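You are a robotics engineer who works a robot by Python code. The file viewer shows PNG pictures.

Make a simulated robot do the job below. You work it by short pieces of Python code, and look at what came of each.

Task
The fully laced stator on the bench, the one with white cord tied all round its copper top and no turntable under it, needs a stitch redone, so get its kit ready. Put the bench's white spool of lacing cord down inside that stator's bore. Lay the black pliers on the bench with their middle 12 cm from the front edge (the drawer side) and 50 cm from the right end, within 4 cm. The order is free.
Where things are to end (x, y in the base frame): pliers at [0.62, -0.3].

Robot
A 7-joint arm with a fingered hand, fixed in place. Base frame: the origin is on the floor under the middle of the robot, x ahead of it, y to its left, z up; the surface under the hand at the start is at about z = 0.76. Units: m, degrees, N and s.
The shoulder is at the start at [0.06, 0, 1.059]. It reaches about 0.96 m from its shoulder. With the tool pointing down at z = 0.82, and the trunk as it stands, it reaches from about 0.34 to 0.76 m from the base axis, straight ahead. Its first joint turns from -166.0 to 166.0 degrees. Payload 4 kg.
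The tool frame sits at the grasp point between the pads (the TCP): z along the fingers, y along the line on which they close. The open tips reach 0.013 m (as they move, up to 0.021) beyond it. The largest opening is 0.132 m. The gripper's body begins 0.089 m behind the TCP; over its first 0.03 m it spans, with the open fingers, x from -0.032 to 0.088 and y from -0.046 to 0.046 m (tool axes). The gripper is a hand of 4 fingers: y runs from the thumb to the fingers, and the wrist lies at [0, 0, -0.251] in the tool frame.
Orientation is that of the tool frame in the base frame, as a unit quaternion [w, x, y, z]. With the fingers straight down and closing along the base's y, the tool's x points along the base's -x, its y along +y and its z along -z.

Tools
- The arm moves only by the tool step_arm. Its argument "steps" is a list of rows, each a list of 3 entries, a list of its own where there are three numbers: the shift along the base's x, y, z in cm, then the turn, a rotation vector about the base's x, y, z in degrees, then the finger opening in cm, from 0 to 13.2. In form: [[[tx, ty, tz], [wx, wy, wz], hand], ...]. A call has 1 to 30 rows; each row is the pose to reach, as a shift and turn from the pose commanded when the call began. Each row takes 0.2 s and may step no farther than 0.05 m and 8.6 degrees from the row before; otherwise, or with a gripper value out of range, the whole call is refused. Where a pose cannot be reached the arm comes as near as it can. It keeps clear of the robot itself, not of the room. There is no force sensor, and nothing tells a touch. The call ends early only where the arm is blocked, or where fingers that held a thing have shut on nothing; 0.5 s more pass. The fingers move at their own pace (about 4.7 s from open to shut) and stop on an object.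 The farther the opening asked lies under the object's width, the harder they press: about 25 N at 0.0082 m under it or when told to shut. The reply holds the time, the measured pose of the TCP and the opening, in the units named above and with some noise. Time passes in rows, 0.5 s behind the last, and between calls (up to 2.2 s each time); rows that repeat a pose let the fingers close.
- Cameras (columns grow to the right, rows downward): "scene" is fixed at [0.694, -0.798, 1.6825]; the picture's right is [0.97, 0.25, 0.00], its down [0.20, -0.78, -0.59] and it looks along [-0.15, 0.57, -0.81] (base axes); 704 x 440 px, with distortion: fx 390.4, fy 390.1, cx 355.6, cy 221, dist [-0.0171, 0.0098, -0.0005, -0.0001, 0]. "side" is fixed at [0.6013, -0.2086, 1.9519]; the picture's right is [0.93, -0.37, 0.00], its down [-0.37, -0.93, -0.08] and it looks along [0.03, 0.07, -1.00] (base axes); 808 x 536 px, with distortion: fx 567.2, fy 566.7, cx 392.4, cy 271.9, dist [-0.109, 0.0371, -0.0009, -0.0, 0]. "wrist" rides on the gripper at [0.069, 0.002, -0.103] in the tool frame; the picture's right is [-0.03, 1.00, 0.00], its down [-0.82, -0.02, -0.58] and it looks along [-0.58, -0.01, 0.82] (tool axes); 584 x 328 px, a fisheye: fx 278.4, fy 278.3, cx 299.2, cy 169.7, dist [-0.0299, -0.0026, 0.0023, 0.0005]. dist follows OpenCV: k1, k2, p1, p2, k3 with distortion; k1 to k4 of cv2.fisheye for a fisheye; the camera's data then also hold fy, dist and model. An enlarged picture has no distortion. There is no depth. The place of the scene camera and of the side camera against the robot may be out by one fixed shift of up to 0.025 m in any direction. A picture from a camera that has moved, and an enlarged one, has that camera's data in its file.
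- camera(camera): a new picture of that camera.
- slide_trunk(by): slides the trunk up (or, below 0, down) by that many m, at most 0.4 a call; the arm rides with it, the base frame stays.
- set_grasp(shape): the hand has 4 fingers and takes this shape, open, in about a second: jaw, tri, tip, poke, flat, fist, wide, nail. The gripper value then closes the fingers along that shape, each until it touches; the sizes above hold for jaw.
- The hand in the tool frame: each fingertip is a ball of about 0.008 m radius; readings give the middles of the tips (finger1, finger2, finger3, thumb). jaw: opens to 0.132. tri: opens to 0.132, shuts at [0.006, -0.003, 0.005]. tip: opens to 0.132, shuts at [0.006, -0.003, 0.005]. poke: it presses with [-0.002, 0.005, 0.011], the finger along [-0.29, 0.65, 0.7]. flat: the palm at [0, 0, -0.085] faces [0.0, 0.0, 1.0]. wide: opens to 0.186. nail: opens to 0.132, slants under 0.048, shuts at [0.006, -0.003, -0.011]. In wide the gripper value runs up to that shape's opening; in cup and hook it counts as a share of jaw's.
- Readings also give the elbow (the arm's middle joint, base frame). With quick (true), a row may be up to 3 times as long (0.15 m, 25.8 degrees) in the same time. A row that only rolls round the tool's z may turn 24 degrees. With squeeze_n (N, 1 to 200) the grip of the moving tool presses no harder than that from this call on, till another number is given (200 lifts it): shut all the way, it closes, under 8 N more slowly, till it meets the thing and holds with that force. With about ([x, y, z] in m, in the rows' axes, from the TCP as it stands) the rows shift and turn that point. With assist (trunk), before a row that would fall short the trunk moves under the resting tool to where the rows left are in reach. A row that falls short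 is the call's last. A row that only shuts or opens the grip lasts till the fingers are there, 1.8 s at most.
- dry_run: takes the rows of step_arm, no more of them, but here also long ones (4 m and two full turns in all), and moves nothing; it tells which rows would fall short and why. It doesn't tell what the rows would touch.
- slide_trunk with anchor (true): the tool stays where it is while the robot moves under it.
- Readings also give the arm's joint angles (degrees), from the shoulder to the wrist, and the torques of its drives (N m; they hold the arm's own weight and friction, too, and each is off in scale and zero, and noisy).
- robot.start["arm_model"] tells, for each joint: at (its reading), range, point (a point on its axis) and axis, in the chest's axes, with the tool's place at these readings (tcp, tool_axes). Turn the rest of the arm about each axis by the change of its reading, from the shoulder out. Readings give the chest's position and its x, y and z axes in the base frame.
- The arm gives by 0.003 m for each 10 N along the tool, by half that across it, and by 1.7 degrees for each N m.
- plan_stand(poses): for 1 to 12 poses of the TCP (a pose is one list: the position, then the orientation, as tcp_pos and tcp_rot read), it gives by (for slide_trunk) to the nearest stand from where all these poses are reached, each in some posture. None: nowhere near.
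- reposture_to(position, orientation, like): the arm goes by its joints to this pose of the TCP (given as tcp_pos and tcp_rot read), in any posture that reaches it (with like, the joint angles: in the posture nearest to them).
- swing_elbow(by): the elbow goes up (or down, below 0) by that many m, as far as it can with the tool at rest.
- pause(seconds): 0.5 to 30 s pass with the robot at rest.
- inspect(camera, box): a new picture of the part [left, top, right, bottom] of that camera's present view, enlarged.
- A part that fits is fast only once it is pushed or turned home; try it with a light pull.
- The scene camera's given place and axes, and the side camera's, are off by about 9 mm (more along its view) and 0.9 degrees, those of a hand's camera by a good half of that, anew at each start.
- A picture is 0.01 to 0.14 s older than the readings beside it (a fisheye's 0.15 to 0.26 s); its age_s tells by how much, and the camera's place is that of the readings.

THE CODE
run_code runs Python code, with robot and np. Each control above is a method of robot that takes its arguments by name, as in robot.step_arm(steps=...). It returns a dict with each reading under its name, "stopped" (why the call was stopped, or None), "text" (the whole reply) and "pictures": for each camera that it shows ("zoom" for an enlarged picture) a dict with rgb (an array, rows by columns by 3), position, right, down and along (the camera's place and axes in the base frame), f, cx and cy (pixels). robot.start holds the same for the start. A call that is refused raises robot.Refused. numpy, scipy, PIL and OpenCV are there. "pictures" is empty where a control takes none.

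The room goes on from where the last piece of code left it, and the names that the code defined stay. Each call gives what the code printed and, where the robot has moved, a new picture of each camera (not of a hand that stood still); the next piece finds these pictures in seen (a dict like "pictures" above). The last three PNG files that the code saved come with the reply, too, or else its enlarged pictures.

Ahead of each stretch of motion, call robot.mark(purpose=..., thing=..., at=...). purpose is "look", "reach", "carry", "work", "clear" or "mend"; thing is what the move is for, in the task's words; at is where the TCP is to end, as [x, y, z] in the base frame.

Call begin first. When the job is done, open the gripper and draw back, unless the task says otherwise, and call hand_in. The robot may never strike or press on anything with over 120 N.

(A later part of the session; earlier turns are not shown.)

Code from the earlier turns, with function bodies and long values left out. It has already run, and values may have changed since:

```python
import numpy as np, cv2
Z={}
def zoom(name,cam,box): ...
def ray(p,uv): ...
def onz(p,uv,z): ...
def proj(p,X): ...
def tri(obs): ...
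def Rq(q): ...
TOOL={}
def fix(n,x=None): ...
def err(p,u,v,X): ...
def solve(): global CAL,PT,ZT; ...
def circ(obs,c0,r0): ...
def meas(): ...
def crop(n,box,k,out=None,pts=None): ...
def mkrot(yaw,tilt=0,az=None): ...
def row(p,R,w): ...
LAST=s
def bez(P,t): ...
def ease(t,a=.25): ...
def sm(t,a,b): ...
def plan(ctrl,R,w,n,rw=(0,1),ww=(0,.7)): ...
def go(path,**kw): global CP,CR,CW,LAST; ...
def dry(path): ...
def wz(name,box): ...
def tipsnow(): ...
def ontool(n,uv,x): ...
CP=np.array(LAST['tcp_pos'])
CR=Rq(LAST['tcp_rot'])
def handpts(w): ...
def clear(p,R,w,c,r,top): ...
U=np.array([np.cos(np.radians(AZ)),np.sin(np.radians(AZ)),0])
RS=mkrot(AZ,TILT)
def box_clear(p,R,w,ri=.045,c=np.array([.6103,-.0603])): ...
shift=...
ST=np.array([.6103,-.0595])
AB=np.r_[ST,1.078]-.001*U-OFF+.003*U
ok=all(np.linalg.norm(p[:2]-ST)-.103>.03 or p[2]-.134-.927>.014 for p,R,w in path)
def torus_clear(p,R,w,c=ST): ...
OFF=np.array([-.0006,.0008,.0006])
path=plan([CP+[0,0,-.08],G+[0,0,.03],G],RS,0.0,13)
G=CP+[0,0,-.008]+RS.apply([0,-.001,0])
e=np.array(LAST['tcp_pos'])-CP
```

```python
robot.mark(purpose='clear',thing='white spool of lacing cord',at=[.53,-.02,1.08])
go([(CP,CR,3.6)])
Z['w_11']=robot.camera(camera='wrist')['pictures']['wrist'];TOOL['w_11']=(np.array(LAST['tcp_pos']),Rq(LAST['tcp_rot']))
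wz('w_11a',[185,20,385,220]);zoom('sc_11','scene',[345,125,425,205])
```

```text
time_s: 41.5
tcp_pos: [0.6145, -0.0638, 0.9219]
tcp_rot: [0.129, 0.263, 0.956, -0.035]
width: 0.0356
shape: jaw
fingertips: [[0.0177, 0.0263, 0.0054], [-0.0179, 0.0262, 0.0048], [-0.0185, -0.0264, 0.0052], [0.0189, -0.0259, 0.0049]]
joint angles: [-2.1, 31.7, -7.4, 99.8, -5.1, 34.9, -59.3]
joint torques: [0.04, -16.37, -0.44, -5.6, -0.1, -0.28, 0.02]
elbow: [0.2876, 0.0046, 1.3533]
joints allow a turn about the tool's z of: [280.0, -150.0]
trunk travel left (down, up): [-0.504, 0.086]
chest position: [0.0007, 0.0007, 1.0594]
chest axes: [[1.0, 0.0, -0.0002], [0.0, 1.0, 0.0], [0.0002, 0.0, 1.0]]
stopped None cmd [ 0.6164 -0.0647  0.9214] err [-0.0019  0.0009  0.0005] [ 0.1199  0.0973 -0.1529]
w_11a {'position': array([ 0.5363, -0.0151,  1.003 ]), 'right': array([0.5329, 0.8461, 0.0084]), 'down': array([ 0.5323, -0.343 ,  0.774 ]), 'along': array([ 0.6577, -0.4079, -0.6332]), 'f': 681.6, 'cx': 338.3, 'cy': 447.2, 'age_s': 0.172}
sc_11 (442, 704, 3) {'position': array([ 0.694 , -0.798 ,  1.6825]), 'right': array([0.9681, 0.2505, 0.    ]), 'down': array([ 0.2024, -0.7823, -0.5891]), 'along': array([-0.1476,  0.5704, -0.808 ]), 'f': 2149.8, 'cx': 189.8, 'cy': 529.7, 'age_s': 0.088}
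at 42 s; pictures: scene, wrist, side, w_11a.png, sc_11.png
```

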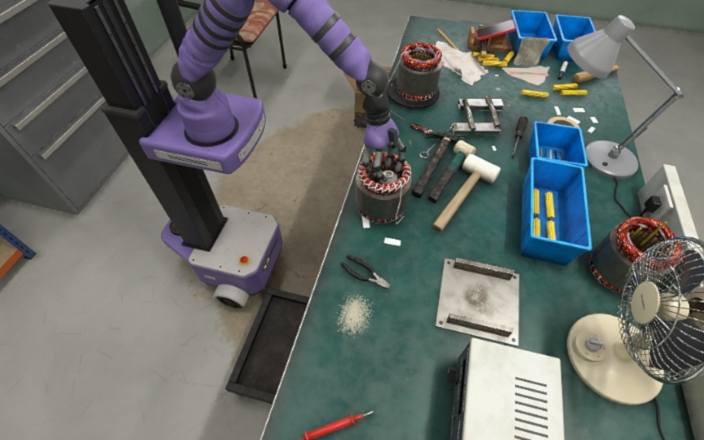

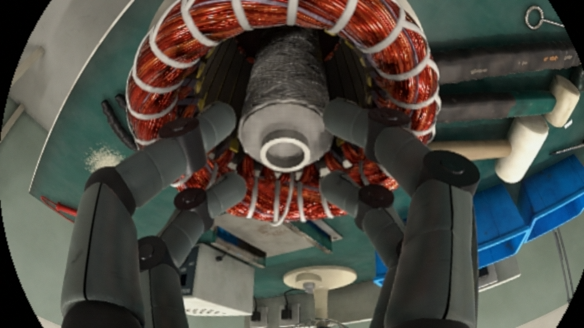

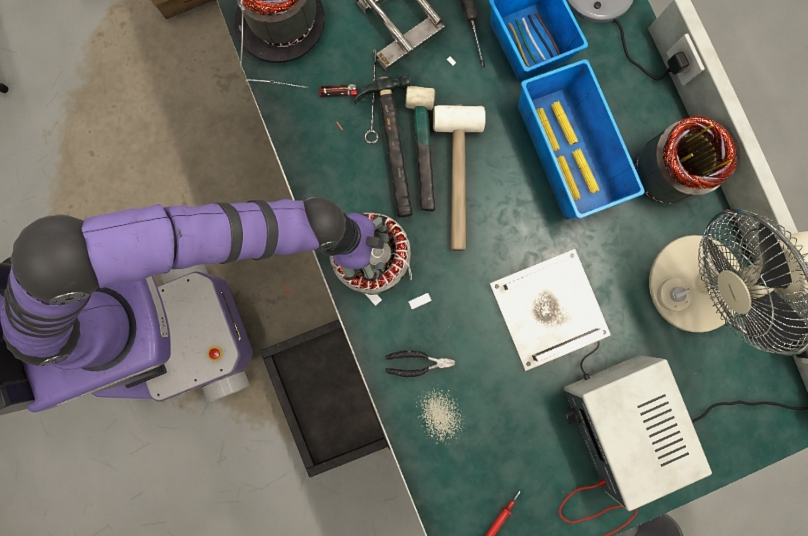

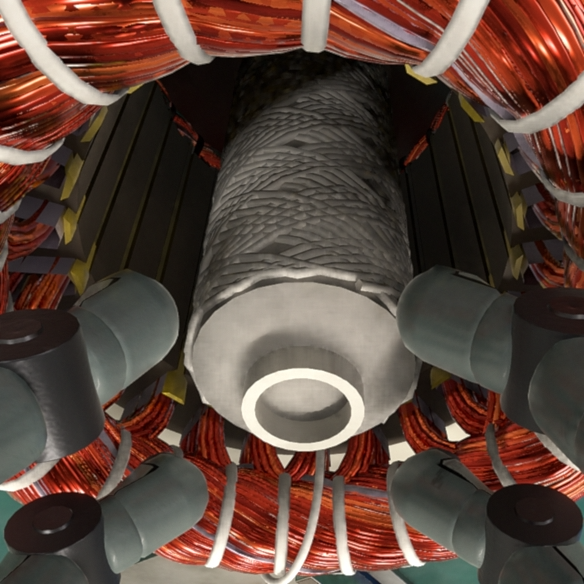

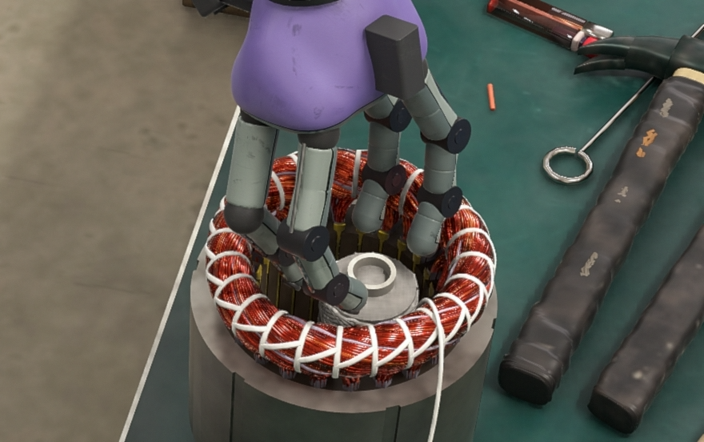

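```python
G=np.array([.53,-.02,1.08])
path=plan([CP+[0,0,.09],G],RS,8.0,11,ww=(.3,1))
if dry(path): go(path,squeeze_n=200)
zoom('side_f','side',[310,190,440,320]);zoom('side_f2','side',[350,320,490,445]);zoom('sc_f','scene',[320,135,440,300])
a=cv2.cvtColor(Z['side_st']['rgb'],cv2.COLOR_RGB2GRAY)[90:400,220:550].astype(np.float32);b=cv2.cvtColor(Z['side_f']['rgb'],cv2.COLOR_RGB2GRAY)[90:400,220:550].astype(np.float32)
print('stator shift px',cv2.phaseCorrelate(a,b))
```

```text
every row is in reach
fingertips at the last pose, as now bent (base frame): [[0.529, 0.011, 1.071], [0.559, -0.006, 1.081], [0.532, -0.051, 1.081], [0.502, -0.033, 1.071]]
time_s: 45.0
tcp_pos: [0.5296, -0.0189, 1.0806]
tcp_rot: [0.129, 0.263, 0.956, -0.035]
width: 0.0787
shape: jaw
fingertips: [[0.0179, 0.0481, 0.0051], [-0.0165, 0.0472, 0.006], [-0.0184, -0.0478, 0.0061], [0.0186, -0.0472, 0.0058]]
joint angles: [-7.7, 8.8, -6.4, 104.4, -8.8, 53.9, -53.4]
joint torques: [0.59, -10.38, -0.1, -7.28, -0.03, -0.19, 0.05]
elbow: [0.1528, 0.009, 1.4187]
joints allow a turn about the tool's z of: [230.0, -120.0]
trunk travel left (down, up): [-0.504, 0.086]
chest position: [0.0006, 0.0007, 1.0594]
chest axes: [[1.0, 0.0, -0.0001], [0.0, 1.0, 0.0], [0.0001, 0.0, 1.0]]
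stopped None cmd [ 0.53 -0.02  1.08] err [-0.0004  0.0011  0.0006] [ 0.1199  0.0973 -0.1529]
side_f (539, 808, 3) {'position': array([ 0.6013, -0.2086,  1.9519]), 'right': array([ 0.9298, -0.3682,  0.    ]), 'down': array([-0.367 , -0.9268, -0.0797]), 'along': array([ 0.0293,  0.0741, -0.9968]), 'f': 2338.9, 'cx': 476.1, 'cy': 339.3, 'age_s': 0.071}
side_f2 (539, 808, 3) {'position': array([ 0.6013, -0.2086,  1.9519]), 'right': array([ 0.9298, -0.3682,  0.    ]), 'down': array([-0.367 , -0.9268, -0.0797]), 'along': array([ 0.0293,  0.0741, -0.9968]), 'f': 2395.8, 'cx': 285.5, 'cy': -203.9, 'age_s': 0.071}
sc_f (442, 704, 3) {'position': array([ 0.694 , -0.798 ,  1.6825]), 'right': array([0.9681, 0.2505, 0.    ]), 'down': array([ 0.2024, -0.7823, -0.5891]), 'along': array([-0.1476,  0.5704, -0.808 ]), 'f': 1042.5, 'cx': 286.6, 'cy': 230.0, 'age_s': 0.066}
stator shift px ((0.02129944906255332, 0.0031231604385197897), 0.8369489345285628)
at 45 s; pictures: scene, wrist, side, side_f.png, side_f2.png, sc_f.png
```

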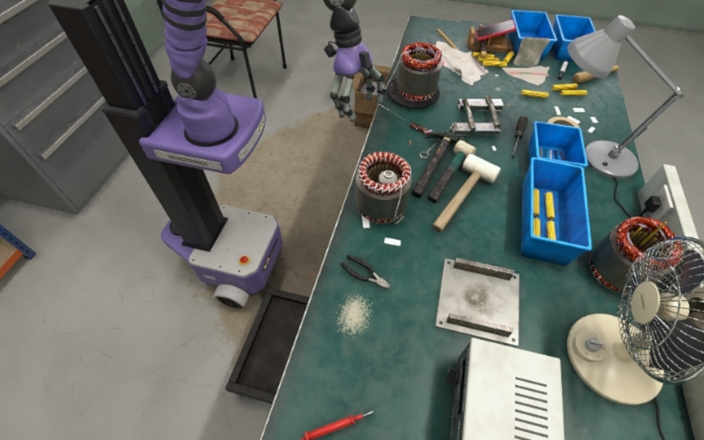

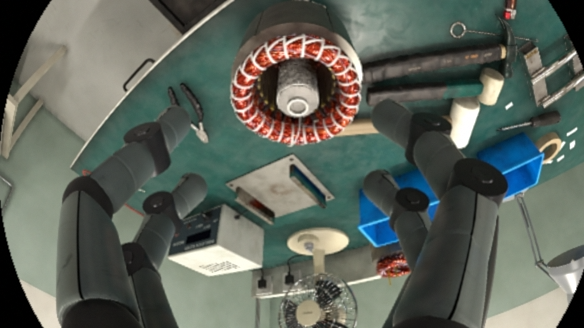

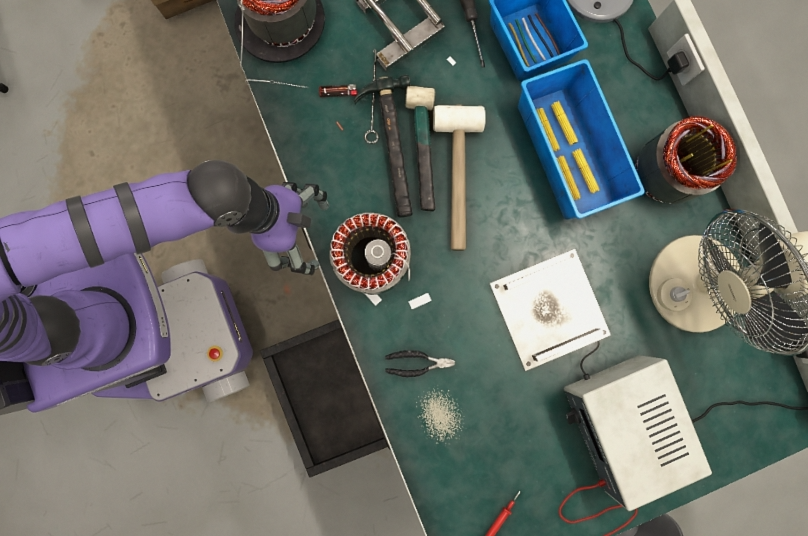

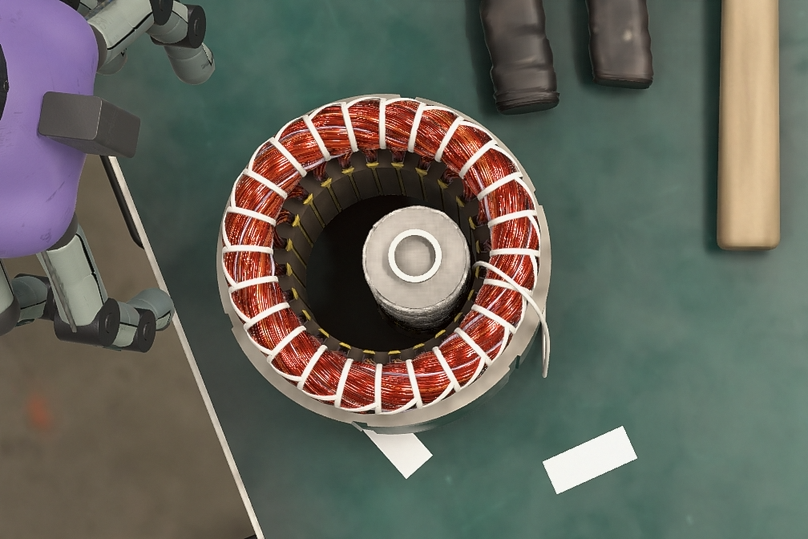

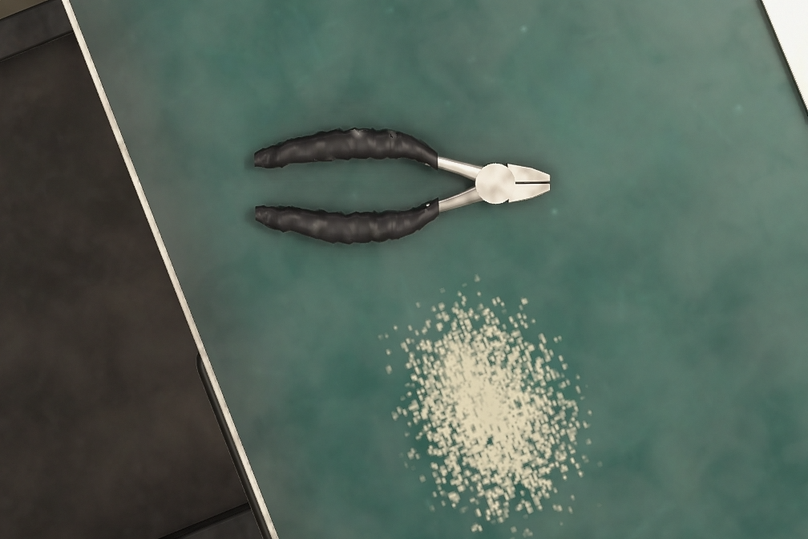

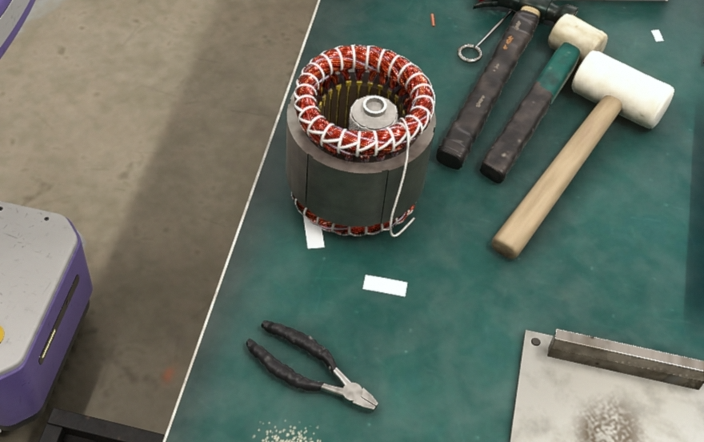

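```python
Q=onz(fix('side_f2'),[(255,158),(256,213),(550,183)],ZT+.007);M=((Q[0]+Q[1])/2+Q[2])/2
print('pliers mid',M,'front edge x',onz(fix('side_f2'),[(63,2),(268,537)],ZT)[:,0],'right end y',onz(fix('side_all'),[(807,447),(600,531)],ZT)[:,1])
print('spool top',tri([(fix('side_f'),(415,255)),(fix('sc_f'),(374,104))]))
```

```text
pliers mid [ 0.6214 -0.3006  0.7667] front edge x [0.498  0.4958] right end y [-0.7995 -0.7964]
spool top (array([ 0.6239, -0.0663,  0.9105]), array([0.0006, 0.0006]))
at 45 s; pictures: none, as the robot has not moved
```

Request:
hand_in()

```text
Handed in.
```

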